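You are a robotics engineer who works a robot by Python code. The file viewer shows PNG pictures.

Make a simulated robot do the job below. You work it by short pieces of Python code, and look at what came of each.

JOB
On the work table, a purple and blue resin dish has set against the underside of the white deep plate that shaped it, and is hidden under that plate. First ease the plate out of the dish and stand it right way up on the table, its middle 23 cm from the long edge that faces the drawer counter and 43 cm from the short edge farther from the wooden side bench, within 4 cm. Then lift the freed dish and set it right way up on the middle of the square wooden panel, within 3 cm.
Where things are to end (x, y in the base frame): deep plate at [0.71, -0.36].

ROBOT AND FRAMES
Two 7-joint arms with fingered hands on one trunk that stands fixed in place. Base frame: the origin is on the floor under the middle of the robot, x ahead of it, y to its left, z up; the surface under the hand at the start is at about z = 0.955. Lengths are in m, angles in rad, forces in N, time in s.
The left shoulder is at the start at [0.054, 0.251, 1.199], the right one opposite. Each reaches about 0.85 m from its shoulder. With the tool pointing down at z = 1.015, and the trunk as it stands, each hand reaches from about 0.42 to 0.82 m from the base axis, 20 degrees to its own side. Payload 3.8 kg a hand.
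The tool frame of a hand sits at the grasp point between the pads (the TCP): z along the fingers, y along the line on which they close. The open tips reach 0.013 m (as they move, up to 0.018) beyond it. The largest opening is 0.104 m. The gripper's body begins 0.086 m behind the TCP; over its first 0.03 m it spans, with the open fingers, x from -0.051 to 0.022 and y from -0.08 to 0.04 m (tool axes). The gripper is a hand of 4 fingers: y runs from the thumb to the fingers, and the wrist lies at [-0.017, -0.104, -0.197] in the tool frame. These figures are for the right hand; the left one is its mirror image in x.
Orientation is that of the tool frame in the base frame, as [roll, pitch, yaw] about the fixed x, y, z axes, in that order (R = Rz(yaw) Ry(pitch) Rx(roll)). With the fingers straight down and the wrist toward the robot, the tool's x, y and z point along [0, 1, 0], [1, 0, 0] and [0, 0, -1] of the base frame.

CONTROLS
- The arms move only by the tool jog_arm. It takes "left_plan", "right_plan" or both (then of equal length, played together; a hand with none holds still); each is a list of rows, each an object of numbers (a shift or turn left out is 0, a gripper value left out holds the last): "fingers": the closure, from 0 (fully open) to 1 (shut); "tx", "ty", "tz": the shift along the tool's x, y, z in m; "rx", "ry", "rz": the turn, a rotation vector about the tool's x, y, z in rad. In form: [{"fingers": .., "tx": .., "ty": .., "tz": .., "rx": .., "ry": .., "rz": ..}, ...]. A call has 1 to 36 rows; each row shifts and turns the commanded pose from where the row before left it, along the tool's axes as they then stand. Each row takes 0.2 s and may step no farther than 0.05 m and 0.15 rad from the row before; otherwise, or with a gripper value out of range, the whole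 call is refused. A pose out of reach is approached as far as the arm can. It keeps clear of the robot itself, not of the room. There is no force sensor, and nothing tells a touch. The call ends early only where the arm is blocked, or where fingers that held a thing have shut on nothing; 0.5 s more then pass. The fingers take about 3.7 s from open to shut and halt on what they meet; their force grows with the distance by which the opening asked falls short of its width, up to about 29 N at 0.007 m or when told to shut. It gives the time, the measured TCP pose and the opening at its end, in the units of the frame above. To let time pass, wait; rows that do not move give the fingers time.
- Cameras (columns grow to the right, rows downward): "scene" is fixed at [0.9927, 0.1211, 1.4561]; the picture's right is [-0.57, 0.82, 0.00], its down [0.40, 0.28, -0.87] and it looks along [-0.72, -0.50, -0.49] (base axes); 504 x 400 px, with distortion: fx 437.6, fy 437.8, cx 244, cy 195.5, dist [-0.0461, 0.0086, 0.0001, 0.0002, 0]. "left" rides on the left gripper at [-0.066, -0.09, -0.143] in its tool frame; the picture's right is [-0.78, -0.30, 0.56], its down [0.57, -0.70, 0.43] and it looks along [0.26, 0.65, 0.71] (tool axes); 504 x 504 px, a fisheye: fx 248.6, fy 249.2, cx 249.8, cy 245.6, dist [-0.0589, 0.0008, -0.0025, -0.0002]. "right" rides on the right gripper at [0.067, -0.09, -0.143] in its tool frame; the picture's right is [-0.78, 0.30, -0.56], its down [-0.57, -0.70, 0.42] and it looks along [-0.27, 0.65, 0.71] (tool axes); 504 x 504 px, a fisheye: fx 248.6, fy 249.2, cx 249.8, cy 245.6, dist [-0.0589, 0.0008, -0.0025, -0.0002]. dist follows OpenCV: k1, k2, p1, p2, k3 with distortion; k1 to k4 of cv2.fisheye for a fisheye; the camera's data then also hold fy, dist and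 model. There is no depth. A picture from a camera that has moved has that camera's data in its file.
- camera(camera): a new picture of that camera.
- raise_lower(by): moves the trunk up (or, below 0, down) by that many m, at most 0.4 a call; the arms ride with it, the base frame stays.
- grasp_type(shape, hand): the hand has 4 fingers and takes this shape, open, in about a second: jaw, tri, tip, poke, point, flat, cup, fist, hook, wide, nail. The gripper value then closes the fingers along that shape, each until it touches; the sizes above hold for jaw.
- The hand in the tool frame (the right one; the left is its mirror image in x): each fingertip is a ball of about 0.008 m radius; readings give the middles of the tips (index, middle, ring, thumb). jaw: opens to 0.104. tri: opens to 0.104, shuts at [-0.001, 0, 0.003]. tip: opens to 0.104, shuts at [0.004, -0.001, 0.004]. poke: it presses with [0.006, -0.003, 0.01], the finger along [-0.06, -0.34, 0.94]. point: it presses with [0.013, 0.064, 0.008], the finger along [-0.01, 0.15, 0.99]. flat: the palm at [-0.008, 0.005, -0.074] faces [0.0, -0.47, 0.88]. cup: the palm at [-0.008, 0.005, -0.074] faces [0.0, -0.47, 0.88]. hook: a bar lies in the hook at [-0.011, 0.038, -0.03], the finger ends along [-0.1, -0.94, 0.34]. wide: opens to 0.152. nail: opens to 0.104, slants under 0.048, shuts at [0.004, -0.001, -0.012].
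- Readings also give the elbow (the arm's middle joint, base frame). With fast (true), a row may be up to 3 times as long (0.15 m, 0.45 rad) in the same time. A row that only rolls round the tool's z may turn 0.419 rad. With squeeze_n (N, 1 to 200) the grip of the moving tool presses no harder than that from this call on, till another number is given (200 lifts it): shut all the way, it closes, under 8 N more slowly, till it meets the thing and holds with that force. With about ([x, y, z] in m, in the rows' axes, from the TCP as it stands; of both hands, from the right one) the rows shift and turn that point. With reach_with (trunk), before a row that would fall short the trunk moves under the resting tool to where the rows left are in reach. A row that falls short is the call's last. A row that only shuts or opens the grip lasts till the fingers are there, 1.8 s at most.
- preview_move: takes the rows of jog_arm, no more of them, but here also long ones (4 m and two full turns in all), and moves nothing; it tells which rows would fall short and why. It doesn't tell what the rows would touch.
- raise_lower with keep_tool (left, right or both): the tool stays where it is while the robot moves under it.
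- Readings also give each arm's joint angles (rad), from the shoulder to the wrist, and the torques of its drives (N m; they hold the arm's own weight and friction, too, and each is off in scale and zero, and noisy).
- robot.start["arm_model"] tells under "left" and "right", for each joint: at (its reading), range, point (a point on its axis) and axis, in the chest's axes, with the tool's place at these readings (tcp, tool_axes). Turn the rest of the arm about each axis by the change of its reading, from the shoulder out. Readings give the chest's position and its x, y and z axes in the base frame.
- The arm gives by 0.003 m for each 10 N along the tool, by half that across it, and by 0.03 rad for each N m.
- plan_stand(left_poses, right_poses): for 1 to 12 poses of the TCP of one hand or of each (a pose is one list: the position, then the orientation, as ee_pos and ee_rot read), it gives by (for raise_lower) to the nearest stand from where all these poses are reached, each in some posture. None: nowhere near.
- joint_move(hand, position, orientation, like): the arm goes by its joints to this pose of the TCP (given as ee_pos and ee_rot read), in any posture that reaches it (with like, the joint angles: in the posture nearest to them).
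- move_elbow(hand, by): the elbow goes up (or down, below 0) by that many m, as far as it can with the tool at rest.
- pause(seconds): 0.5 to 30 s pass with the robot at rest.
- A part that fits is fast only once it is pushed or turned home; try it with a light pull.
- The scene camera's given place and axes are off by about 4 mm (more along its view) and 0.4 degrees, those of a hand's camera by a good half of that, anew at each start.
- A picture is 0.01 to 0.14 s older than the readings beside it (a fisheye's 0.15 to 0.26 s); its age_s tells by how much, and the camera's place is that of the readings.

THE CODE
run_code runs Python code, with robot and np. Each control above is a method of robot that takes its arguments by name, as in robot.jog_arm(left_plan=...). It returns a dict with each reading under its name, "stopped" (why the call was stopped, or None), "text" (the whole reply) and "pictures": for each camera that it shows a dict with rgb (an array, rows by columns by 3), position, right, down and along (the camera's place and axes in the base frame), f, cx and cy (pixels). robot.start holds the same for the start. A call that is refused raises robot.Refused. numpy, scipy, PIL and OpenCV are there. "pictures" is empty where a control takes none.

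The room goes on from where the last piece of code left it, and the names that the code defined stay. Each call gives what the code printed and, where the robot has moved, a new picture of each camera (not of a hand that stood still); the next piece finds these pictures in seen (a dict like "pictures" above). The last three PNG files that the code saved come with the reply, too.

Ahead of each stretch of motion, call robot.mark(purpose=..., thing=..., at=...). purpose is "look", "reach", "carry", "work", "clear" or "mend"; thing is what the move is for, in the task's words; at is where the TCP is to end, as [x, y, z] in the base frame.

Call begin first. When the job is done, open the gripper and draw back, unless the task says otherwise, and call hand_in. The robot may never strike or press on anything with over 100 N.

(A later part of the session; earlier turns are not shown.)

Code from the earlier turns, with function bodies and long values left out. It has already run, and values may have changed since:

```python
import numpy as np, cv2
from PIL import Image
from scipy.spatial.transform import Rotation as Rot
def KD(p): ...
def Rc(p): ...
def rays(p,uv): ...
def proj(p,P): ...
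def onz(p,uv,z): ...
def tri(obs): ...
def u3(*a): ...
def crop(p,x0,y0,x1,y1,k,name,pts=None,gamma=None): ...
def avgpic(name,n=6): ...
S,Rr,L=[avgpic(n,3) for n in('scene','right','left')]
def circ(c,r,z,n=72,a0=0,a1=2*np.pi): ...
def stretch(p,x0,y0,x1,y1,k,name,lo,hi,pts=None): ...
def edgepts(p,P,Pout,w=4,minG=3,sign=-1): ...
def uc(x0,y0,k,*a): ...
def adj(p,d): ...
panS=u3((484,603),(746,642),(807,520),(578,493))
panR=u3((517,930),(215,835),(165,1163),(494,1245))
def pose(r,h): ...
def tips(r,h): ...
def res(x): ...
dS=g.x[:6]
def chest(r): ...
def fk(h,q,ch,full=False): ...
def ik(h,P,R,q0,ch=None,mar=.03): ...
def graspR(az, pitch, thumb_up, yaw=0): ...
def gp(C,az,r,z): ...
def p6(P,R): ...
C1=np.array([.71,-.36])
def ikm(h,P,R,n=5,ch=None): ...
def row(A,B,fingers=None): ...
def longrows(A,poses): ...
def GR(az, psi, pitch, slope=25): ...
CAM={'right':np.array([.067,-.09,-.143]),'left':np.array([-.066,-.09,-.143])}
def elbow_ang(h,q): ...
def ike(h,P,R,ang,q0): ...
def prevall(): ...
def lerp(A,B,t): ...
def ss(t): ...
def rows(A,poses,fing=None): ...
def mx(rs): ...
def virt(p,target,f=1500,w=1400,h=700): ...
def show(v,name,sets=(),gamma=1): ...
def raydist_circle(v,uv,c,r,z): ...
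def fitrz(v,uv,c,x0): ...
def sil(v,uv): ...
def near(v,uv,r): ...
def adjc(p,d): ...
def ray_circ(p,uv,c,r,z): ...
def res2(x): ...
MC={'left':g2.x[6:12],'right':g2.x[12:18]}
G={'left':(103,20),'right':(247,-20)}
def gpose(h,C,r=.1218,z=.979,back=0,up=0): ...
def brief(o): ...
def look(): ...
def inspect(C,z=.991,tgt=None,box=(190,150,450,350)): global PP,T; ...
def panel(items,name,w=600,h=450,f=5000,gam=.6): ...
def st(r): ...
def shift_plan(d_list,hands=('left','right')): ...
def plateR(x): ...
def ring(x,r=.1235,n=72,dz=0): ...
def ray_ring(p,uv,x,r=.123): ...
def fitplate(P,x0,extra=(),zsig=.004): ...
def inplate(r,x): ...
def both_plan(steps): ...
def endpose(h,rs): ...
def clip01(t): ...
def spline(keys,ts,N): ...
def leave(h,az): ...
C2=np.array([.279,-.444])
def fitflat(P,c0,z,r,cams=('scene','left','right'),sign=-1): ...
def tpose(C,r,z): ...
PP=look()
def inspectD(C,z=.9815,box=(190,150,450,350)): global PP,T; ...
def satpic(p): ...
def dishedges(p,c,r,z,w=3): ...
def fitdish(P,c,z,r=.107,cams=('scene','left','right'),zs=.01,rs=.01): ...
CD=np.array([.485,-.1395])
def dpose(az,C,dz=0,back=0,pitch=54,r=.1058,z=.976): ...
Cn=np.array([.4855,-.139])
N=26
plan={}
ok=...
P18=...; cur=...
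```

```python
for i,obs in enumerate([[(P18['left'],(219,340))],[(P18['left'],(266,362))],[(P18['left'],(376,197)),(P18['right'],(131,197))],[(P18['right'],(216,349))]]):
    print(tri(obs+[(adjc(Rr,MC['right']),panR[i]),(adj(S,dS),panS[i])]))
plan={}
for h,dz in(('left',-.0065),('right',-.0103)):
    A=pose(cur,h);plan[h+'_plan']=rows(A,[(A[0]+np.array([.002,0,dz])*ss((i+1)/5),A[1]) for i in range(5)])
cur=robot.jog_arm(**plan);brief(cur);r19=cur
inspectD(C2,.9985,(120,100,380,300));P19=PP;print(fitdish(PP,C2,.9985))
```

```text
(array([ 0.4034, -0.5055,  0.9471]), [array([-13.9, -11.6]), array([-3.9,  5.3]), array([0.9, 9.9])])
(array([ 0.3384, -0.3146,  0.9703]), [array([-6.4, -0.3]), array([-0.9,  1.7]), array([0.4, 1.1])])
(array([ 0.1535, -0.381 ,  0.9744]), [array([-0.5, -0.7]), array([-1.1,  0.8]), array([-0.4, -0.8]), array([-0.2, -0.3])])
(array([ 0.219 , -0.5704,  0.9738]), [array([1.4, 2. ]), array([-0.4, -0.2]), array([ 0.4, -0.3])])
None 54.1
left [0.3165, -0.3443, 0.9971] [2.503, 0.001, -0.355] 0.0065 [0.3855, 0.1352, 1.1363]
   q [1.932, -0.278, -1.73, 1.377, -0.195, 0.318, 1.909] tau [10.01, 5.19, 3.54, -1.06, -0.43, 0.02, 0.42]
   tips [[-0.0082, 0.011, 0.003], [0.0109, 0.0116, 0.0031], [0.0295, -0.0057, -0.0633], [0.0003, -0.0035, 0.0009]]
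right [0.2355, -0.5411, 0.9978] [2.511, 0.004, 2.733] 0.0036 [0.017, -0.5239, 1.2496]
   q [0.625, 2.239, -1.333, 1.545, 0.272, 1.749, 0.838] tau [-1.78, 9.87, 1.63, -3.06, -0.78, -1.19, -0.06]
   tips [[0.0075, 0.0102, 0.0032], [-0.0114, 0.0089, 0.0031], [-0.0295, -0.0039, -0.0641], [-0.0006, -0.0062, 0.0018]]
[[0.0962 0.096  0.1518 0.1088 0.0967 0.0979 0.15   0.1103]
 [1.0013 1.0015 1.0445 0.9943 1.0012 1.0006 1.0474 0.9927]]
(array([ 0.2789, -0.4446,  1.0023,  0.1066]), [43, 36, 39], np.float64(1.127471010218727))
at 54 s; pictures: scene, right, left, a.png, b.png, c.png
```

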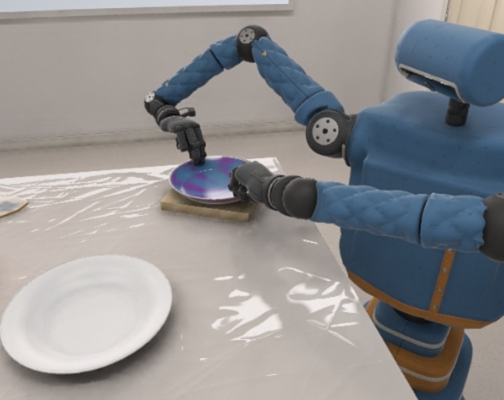

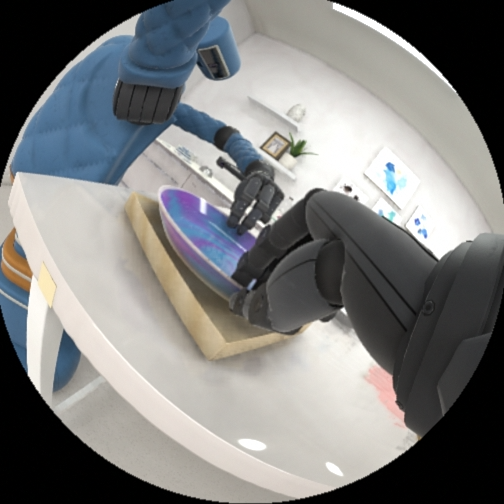

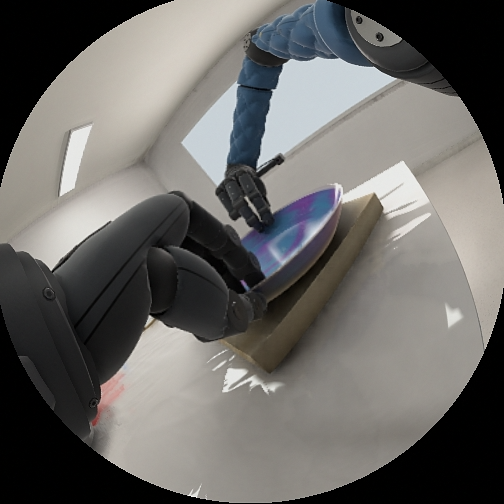

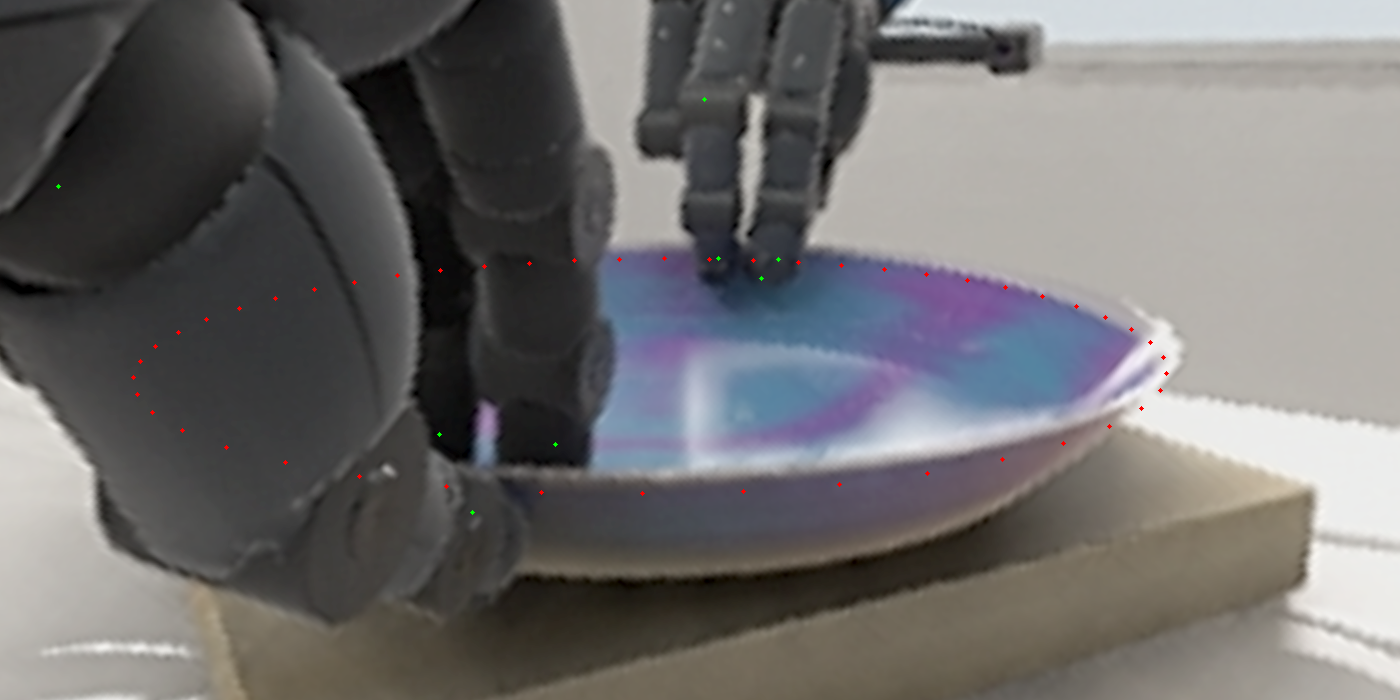

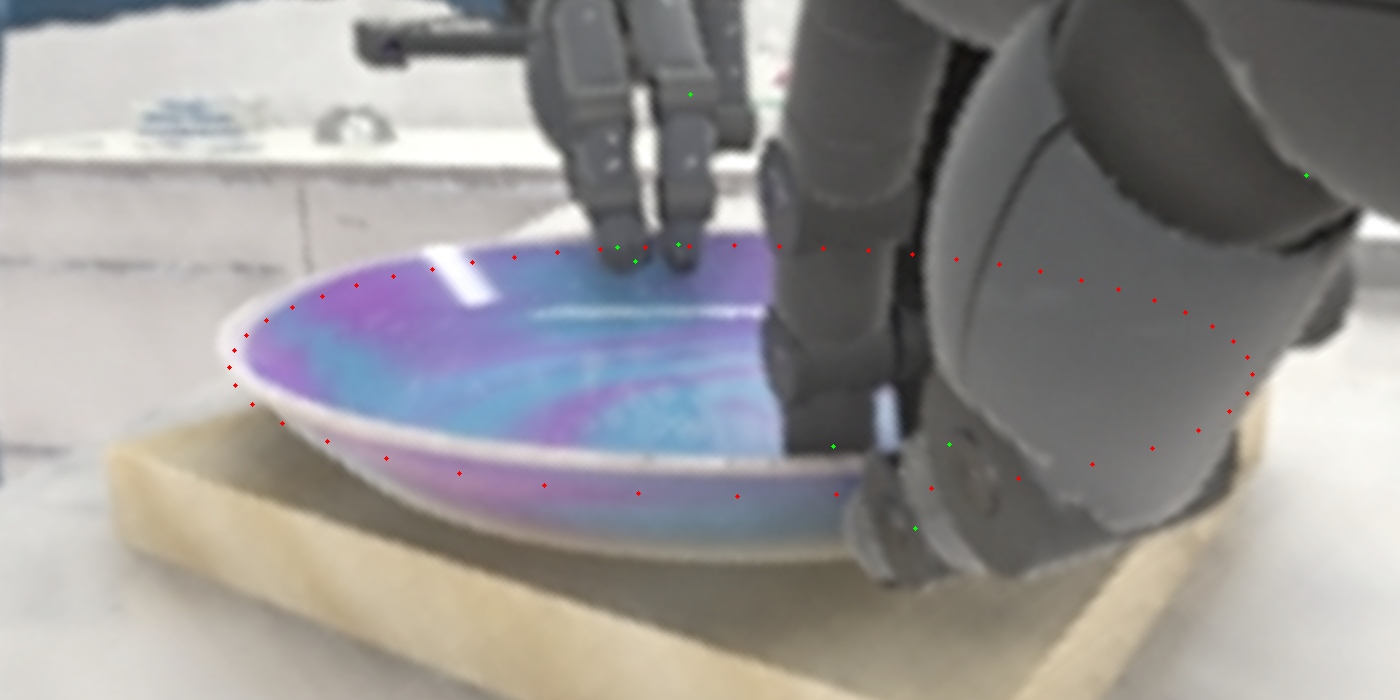

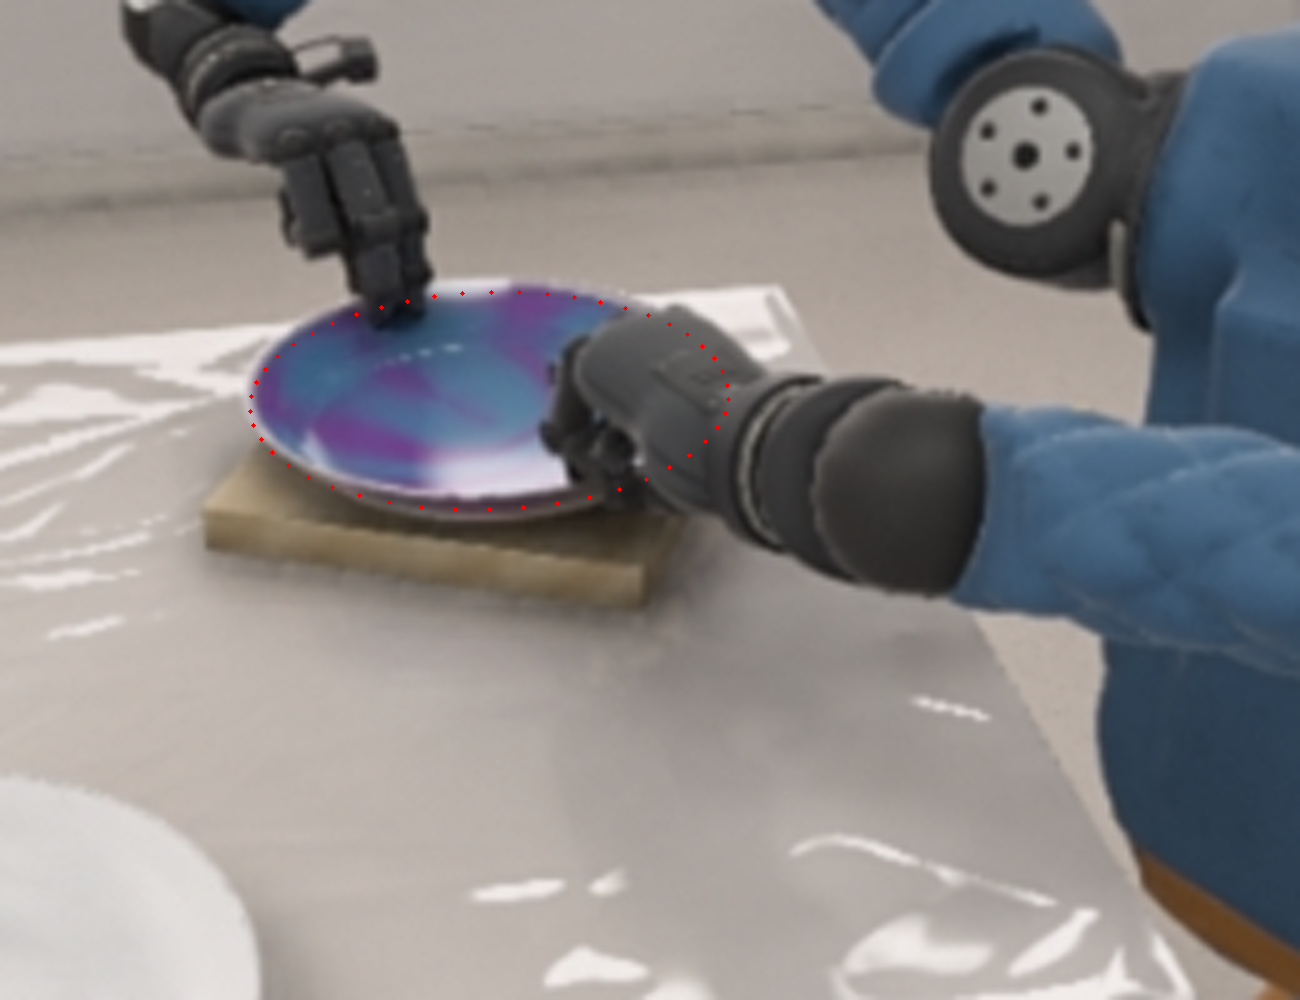

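```python
A=pose(cur,'right')
robot.mark(purpose="clear",thing="resin dish",at=[float(v) for v in A[0]-A[1][:,2]*.07+[0,0,.06]])
cur=robot.jog_arm(left_plan=[{'fingers':.82}],right_plan=[{'fingers':.82}]);brief(cur);r20=cur
inspectD(C2,1.001,(120,100,380,300));P20=PP;print(fitdish(PP,C2,1.001))
```

```text
None 55.6
left [0.3167, -0.3456, 0.9957] [2.505, -0.002, -0.353] 0.0206 [0.387, 0.1352, 1.1395]
   q [1.939, -0.276, -1.733, 1.379, -0.194, 0.316, 1.911] tau [10.29, 4.49, 3.54, -0.19, -0.37, 0.3, 0.41]
   tips [[-0.0076, 0.0176, 0.0037], [0.0112, 0.0168, 0.0037], [0.0296, -0.0073, -0.0534], [-0.0013, -0.0148, 0.0014]]
right [0.2353, -0.541, 0.9959] [2.51, 0.002, 2.732] 0.0196 [0.017, -0.5239, 1.2496]
   q [0.625, 2.238, -1.335, 1.546, 0.271, 1.742, 0.836] tau [-1.41, 12.06, 2.29, -3.07, -0.34, -0.2, 0.02]
   tips [[0.0075, 0.0173, 0.0039], [-0.011, 0.0177, 0.004], [-0.0302, -0.0071, -0.0551], [-0.0003, -0.0126, 0.0009]]
[[0.0892 0.0905 0.1463 0.1164 0.0906 0.0902 0.1475 0.116 ]
 [1.0032 1.0027 1.0344 0.9858 1.003  1.0031 1.0362 0.9877]]
(array([ 0.2797, -0.4441,  1.0035,  0.1066]), [43, 37, 41], np.float64(0.9616778965196797))
at 56 s; pictures: scene, right, left, a.png, b.png, c.png
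```

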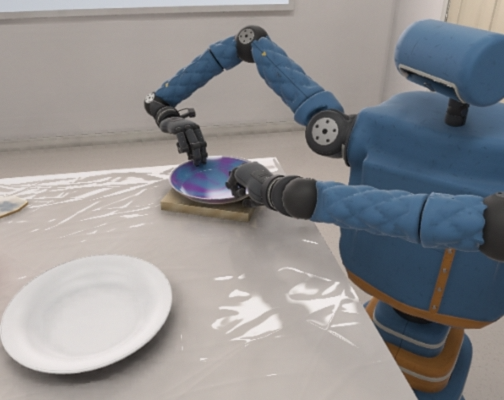

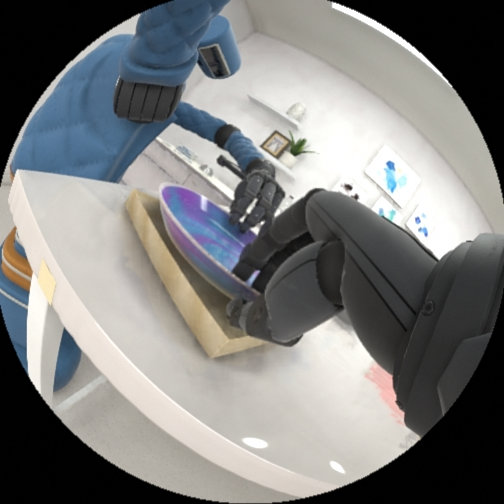

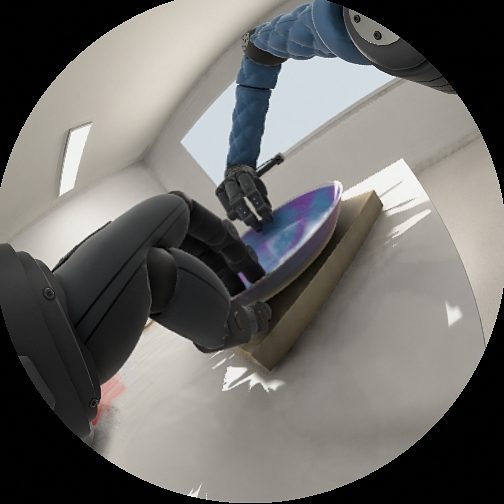

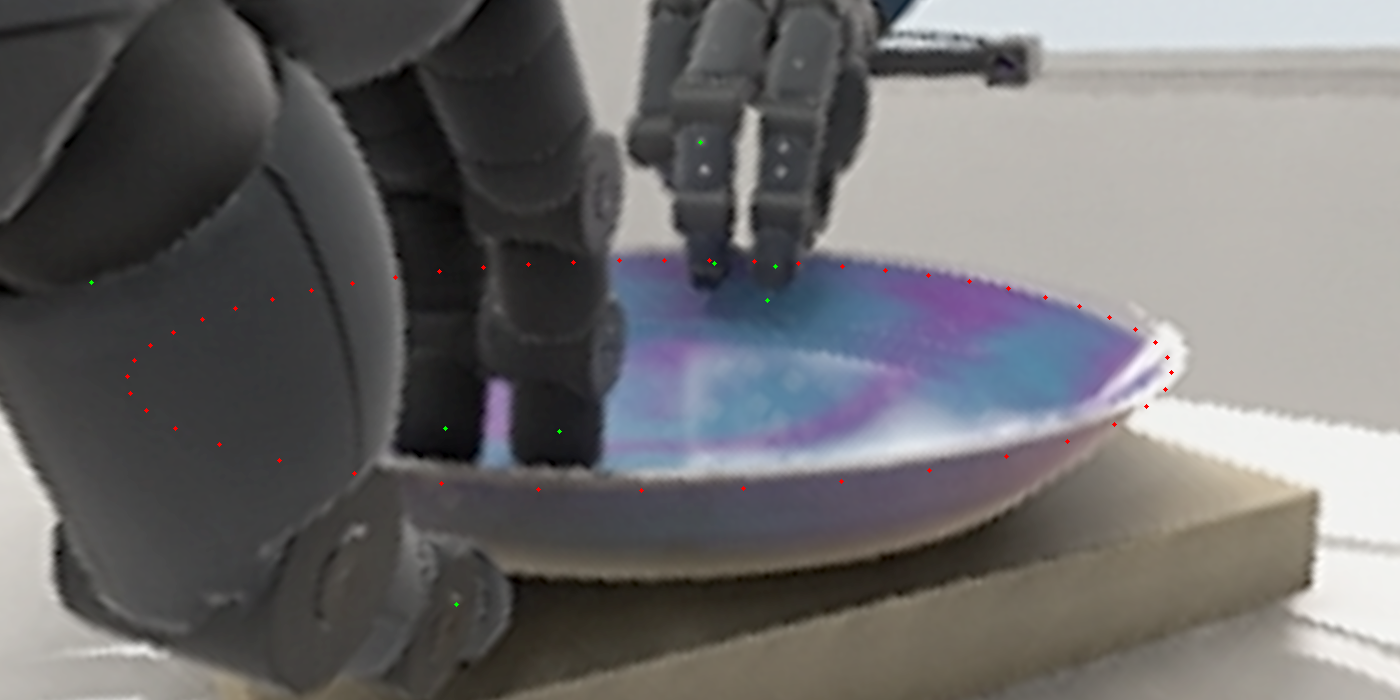

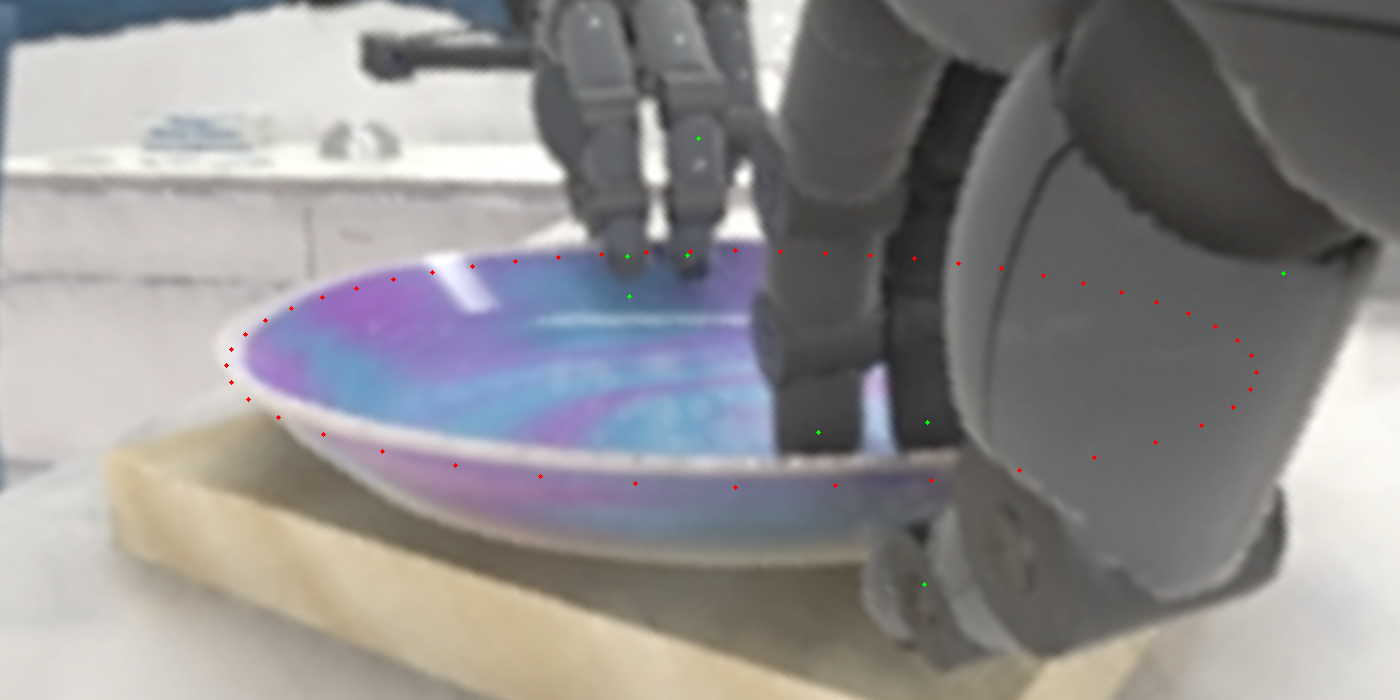

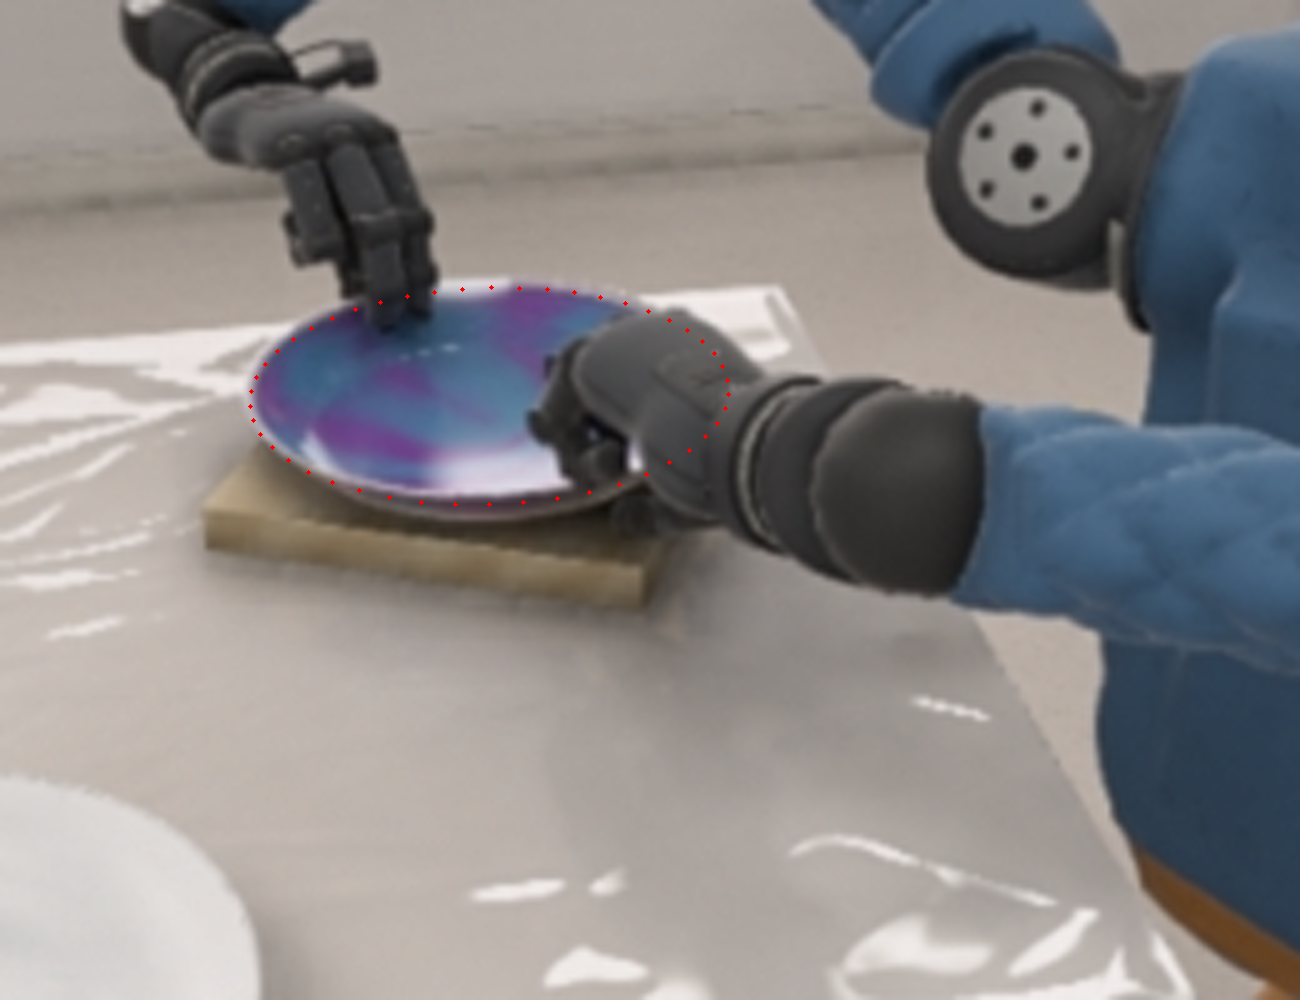

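```python
plan={};N=18
for h,d in(('left',[.08,.2,.14]),('right',[0.0,-.05,.14])):
    A=pose(cur,h);z=A[1][:,2]
    ps=spline([A,(A[0]-z*.015,A[1]),(A[0]-z*.045,A[1]),(A[0]+np.array(d),A[1])],[0,2.7,5.2,N],N)
    fg=[.82,.8,.77,.73]+list(np.linspace(.675,0,N-4));plan[h+'_plan']=rows(A,ps,fg);print(mx(plan[h+'_plan']))
    print([round((P+R@[0,-.008-.052*(1-f_),.003])[2],3) for (P,R),f_ in zip(ps,fg)])
pv=robot.preview_move(**plan)['text'];print(pv)
if pv.startswith('every'):
    robot.mark(purpose="clear",thing="resin dish",at=[float(v) for v in ps[-1][0]])
    cur=robot.jog_arm(**plan);brief(cur)
    PP=look();print('dish',fitdish(PP,C2,1.002));xp=fitplate(PP,[*C1,.9875,0,0],zsig=.001);print('plate',xp)
    a=-.4446+np.arange(4)*np.pi/2;Pn=np.c_[C2[0]+.1414*np.cos(a),C2[1]+.1414*np.sin(a),np.full(4,.9735)]
    for h,n in(('left','a.png'),('right','b.png')): show(virt(PP[h],[*C2,.99],1500),n,[(circ(C2,.112,1.002,48),(255,0,0)),(Pn,(0,255,0))])
    Image.fromarray(np.hstack([S['rgb'],PP['scene']['rgb']])).resize((2016,800),Image.LANCZOS).save('c.png')
```

```text
(np.float64(0.022740150061134206), np.float64(0.0))
[np.float64(0.985), np.float64(0.99), np.float64(0.996), np.float64(1.004), np.float64(1.013), np.float64(1.021), np.float64(1.029), np.float64(1.038), np.float64(1.047), np.float64(1.056), np.float64(1.065), np.float64(1.074), np.float64(1.081), np.float64(1.088), np.float64(1.093), np.float64(1.096), np.float64(1.098), np.float64(1.098)]
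(np.float64(0.012810169225254193), np.float64(0.0))
[np.float64(0.986), np.float64(0.99), np.float64(0.996), np.float64(1.004), np.float64(1.013), np.float64(1.021), np.float64(1.029), np.float64(1.038), np.float64(1.048), np.float64(1.057), np.float64(1.066), np.float64(1.074), np.float64(1.082), np.float64(1.088), np.float64(1.093), np.float64(1.097), np.float64(1.098), np.float64(1.098)]
every row is in reach
left fingertips at the last pose, as now bent (base frame): [[0.384, -0.157, 1.141], [0.402, -0.164, 1.141], [0.438, -0.12, 1.173], [0.4, -0.135, 1.125]]
right fingertips at the last pose, as now bent (base frame): [[0.235, -0.573, 1.14], [0.253, -0.579, 1.141], [0.249, -0.637, 1.174], [0.232, -0.6, 1.125]]
None 59.7
left [0.3966, -0.1474, 1.1343] [2.509, -0.002, -0.353] 0.0995 [0.3813, 0.3195, 1.2112]
   q [2.161, 0.304, -1.634, 1.634, -0.14, 0.677, 2.016] tau [12.86, 3.52, 6.46, -1.78, 0.41, -0.45, 0.49]
   tips [[-0.0126, 0.0573, 0.0026], [0.0113, 0.0587, 0.004], [0.0296, -0.0073, -0.0534], [-0.0006, -0.0603, 0.0009]]
right [0.2348, -0.5899, 1.1338] [2.516, 0.002, 2.731] 0.1002 [-0.0057, -0.536, 1.2074]
   q [0.948, 2.14, -0.986, 1.145, 0.11, 2.012, 1.475] tau [-0.87, 11.47, 5.27, -1.52, 1.14, 0.11, 0.08]
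   tips [[0.0121, 0.0596, 0.0031], [-0.0106, 0.0596, 0.004], [-0.0303, -0.0071, -0.0539], [-0.0003, -0.0605, 0.0005]]
dish (array([ 0.2787, -0.4442,  1.0029,  0.1072]), [65, 69, 78], np.float64(1.1857391107648827))
plate [ 0.7135 -0.3563  0.9895  0.0058  0.0009]
at 60 s; pictures: scene, right, left, a.png, b.png
```

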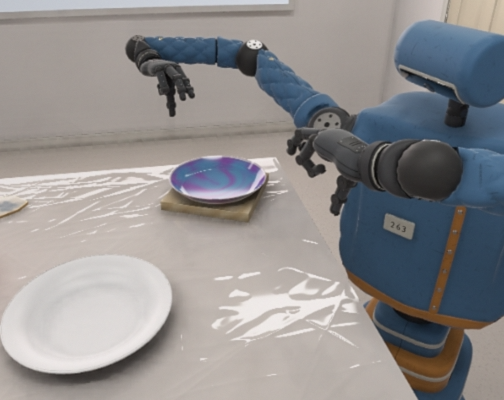

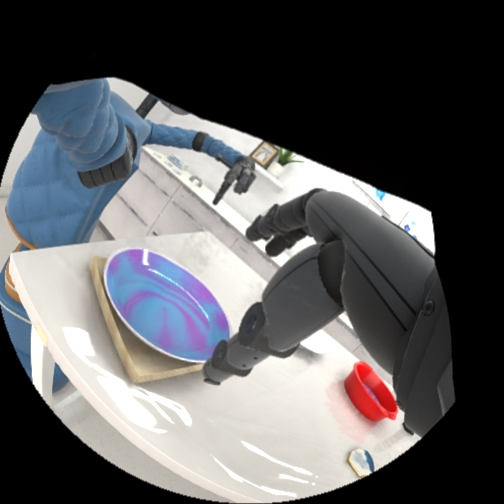

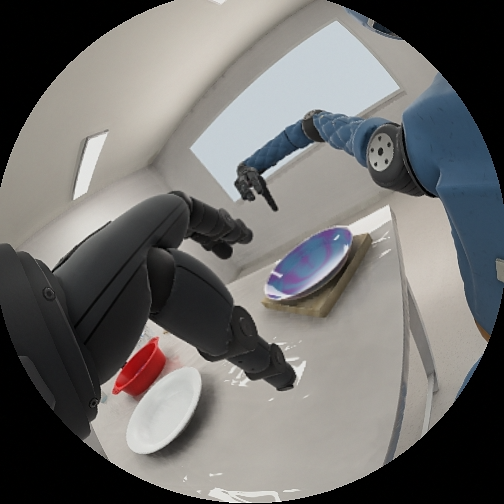

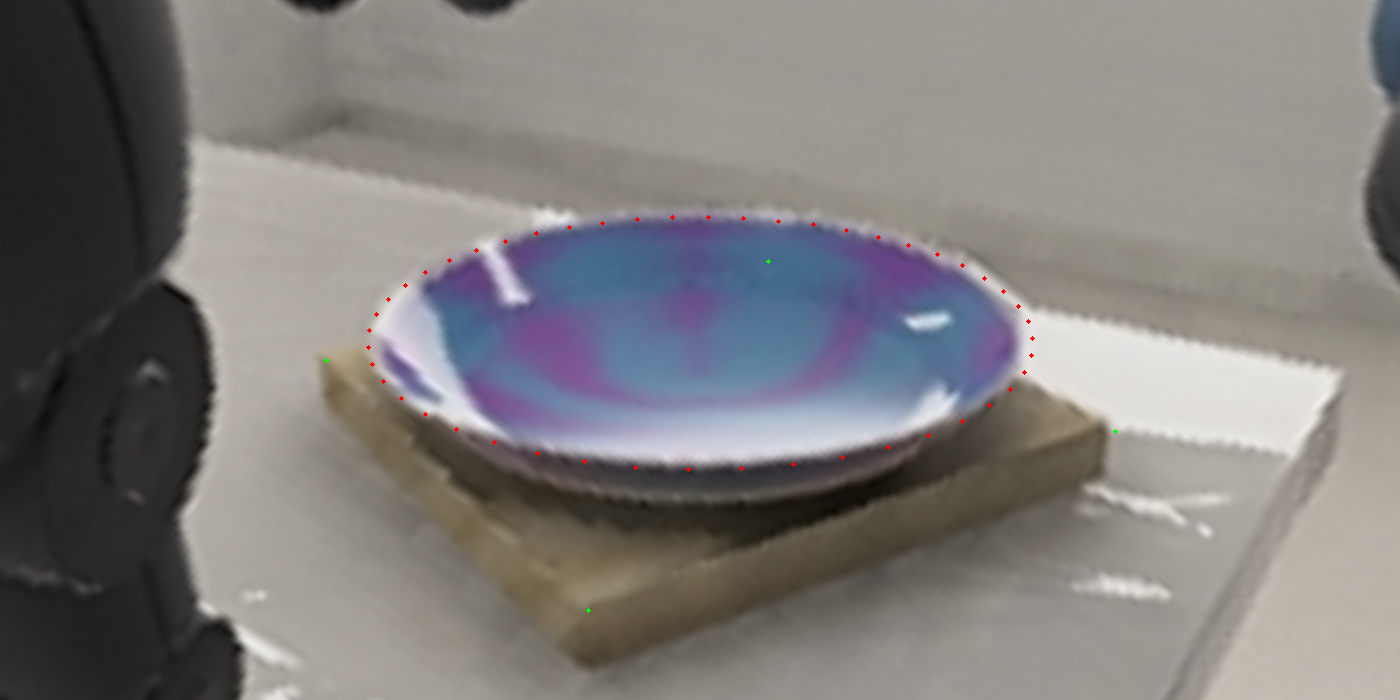

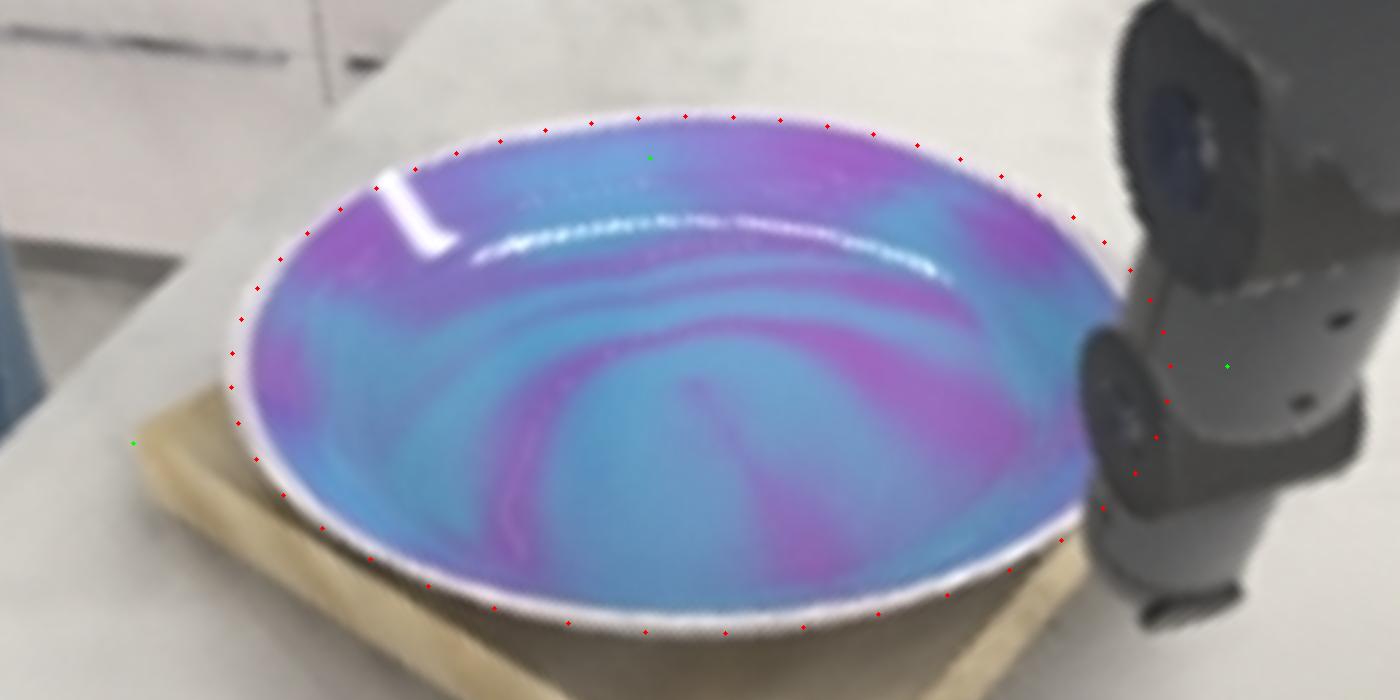

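```python
P,R,pts=fk('right',cur['right_joint angles'],chest(cur),True);c=P+R@CAM['right'];a=pts[4]-pts[5];a/=np.linalg.norm(a);d=c-pts[5]
print('camera along forearm',d@a,'off axis',np.linalg.norm(d-a*(d@a)))
print('plate off goal',np.linalg.norm(xp[:2]-C1))
mould=circ([.8746,-.6602],.1,.955,24)
crop(PP['right'],320,340,420,490,7,'a.png',proj(PP['right'],mould))
Image.fromarray(np.hstack([S['rgb'],PP['scene']['rgb']])).resize((2016,800),Image.LANCZOS).save('b.png')
```

```text
camera along forearm 0.09552832579620212 off axis 0.030997378490523014
plate off goal 0.005052186998948638
at 60 s; pictures: a.png
```

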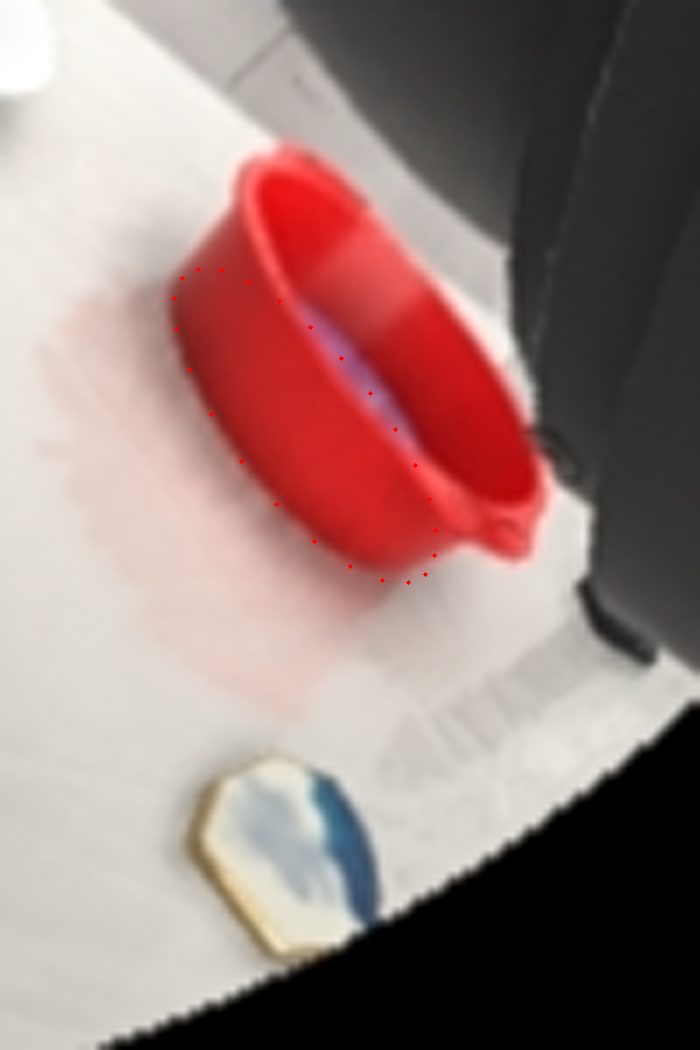

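```python
CH=chest(cur);q=np.array(cur['right_joint angles']);A=fk('right',q,CH);N=8
ps=[fk('right',q+np.array([0,0,0,0,0,-.6,0])*ss((i+1)/N),CH) for i in range(N)]
rs=rows(A,ps);print(mx(rs),ps[-1][0]);pv=robot.preview_move(right_plan=rs)['text'];print(pv)
if pv.startswith('every') and min(p[0][2] for p in ps)>1.1:
    robot.mark(purpose="clear",thing="resin dish",at=[float(v) for v in ps[-1][0]])
    cur=robot.jog_arm(right_plan=rs);brief(cur)
    PP=look();print('dish',fitdish(PP,C2,1.002),'plate',fitplate(PP,[*C1,.9875,0,0],zsig=.001))
```

```text
(np.float64(0.024245183875703222), np.float64(0.11015625003742217)) [ 0.3357 -0.6689  1.1344]
every row is in reach
right fingertips at the last pose, as now bent (base frame): [[0.37, -0.629, 1.161], [0.384, -0.647, 1.165], [0.32, -0.71, 1.176], [0.302, -0.703, 1.096]]
None 61.8
left [0.3966, -0.1476, 1.1341] [2.511, -0.001, -0.357] 0.099 [0.3813, 0.3195, 1.2112]
   q [2.161, 0.304, -1.634, 1.635, -0.14, 0.677, 2.016] tau [12.44, 3.89, 6.48, -1.68, 0.43, -0.43, 0.49]
   tips [[-0.0122, 0.0568, 0.0025], [0.0113, 0.0587, 0.004], [0.0296, -0.0073, -0.0534], [-0.0006, -0.0603, 0.0009]]
right [0.3377, -0.6722, 1.1308] [2.514, 0.183, 2.162] 0.1003 [-0.002, -0.5381, 1.2094]
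   q [0.927, 2.14, -0.991, 1.133, 0.134, 1.424, 1.457] tau [-0.2, 11.16, 5.9, -2.13, 1.15, 0.04, 0.05]
   tips [[0.0121, 0.0596, 0.0031], [-0.0106, 0.0596, 0.004], [-0.0303, -0.0071, -0.0539], [-0.0003, -0.0605, 0.0005]]
dish (array([ 0.2778, -0.4457,  1.0022,  0.1069]), [65, 72, 62], np.float64(1.2090505601340675)) plate [ 0.7135 -0.3563  0.9895  0.0055  0.0009]
at 62 s; pictures: scene, right
```

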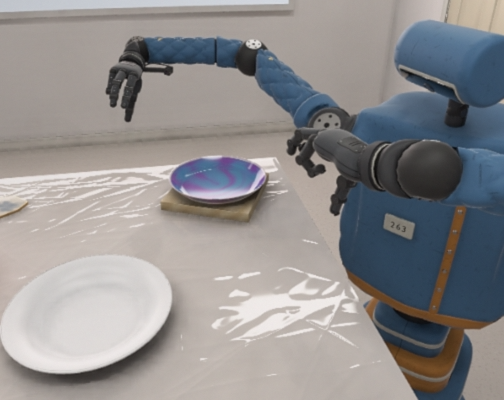

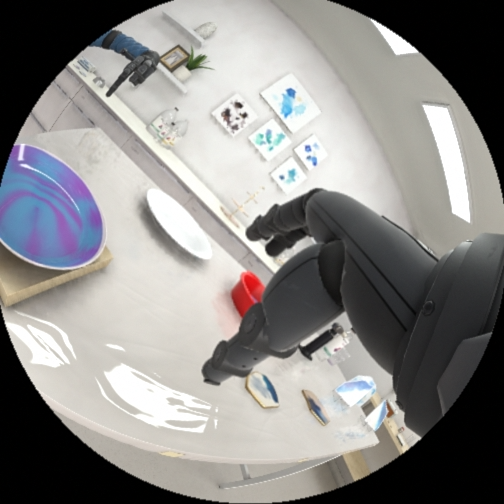

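Request:
hand_in()

```text
Handed in.
```

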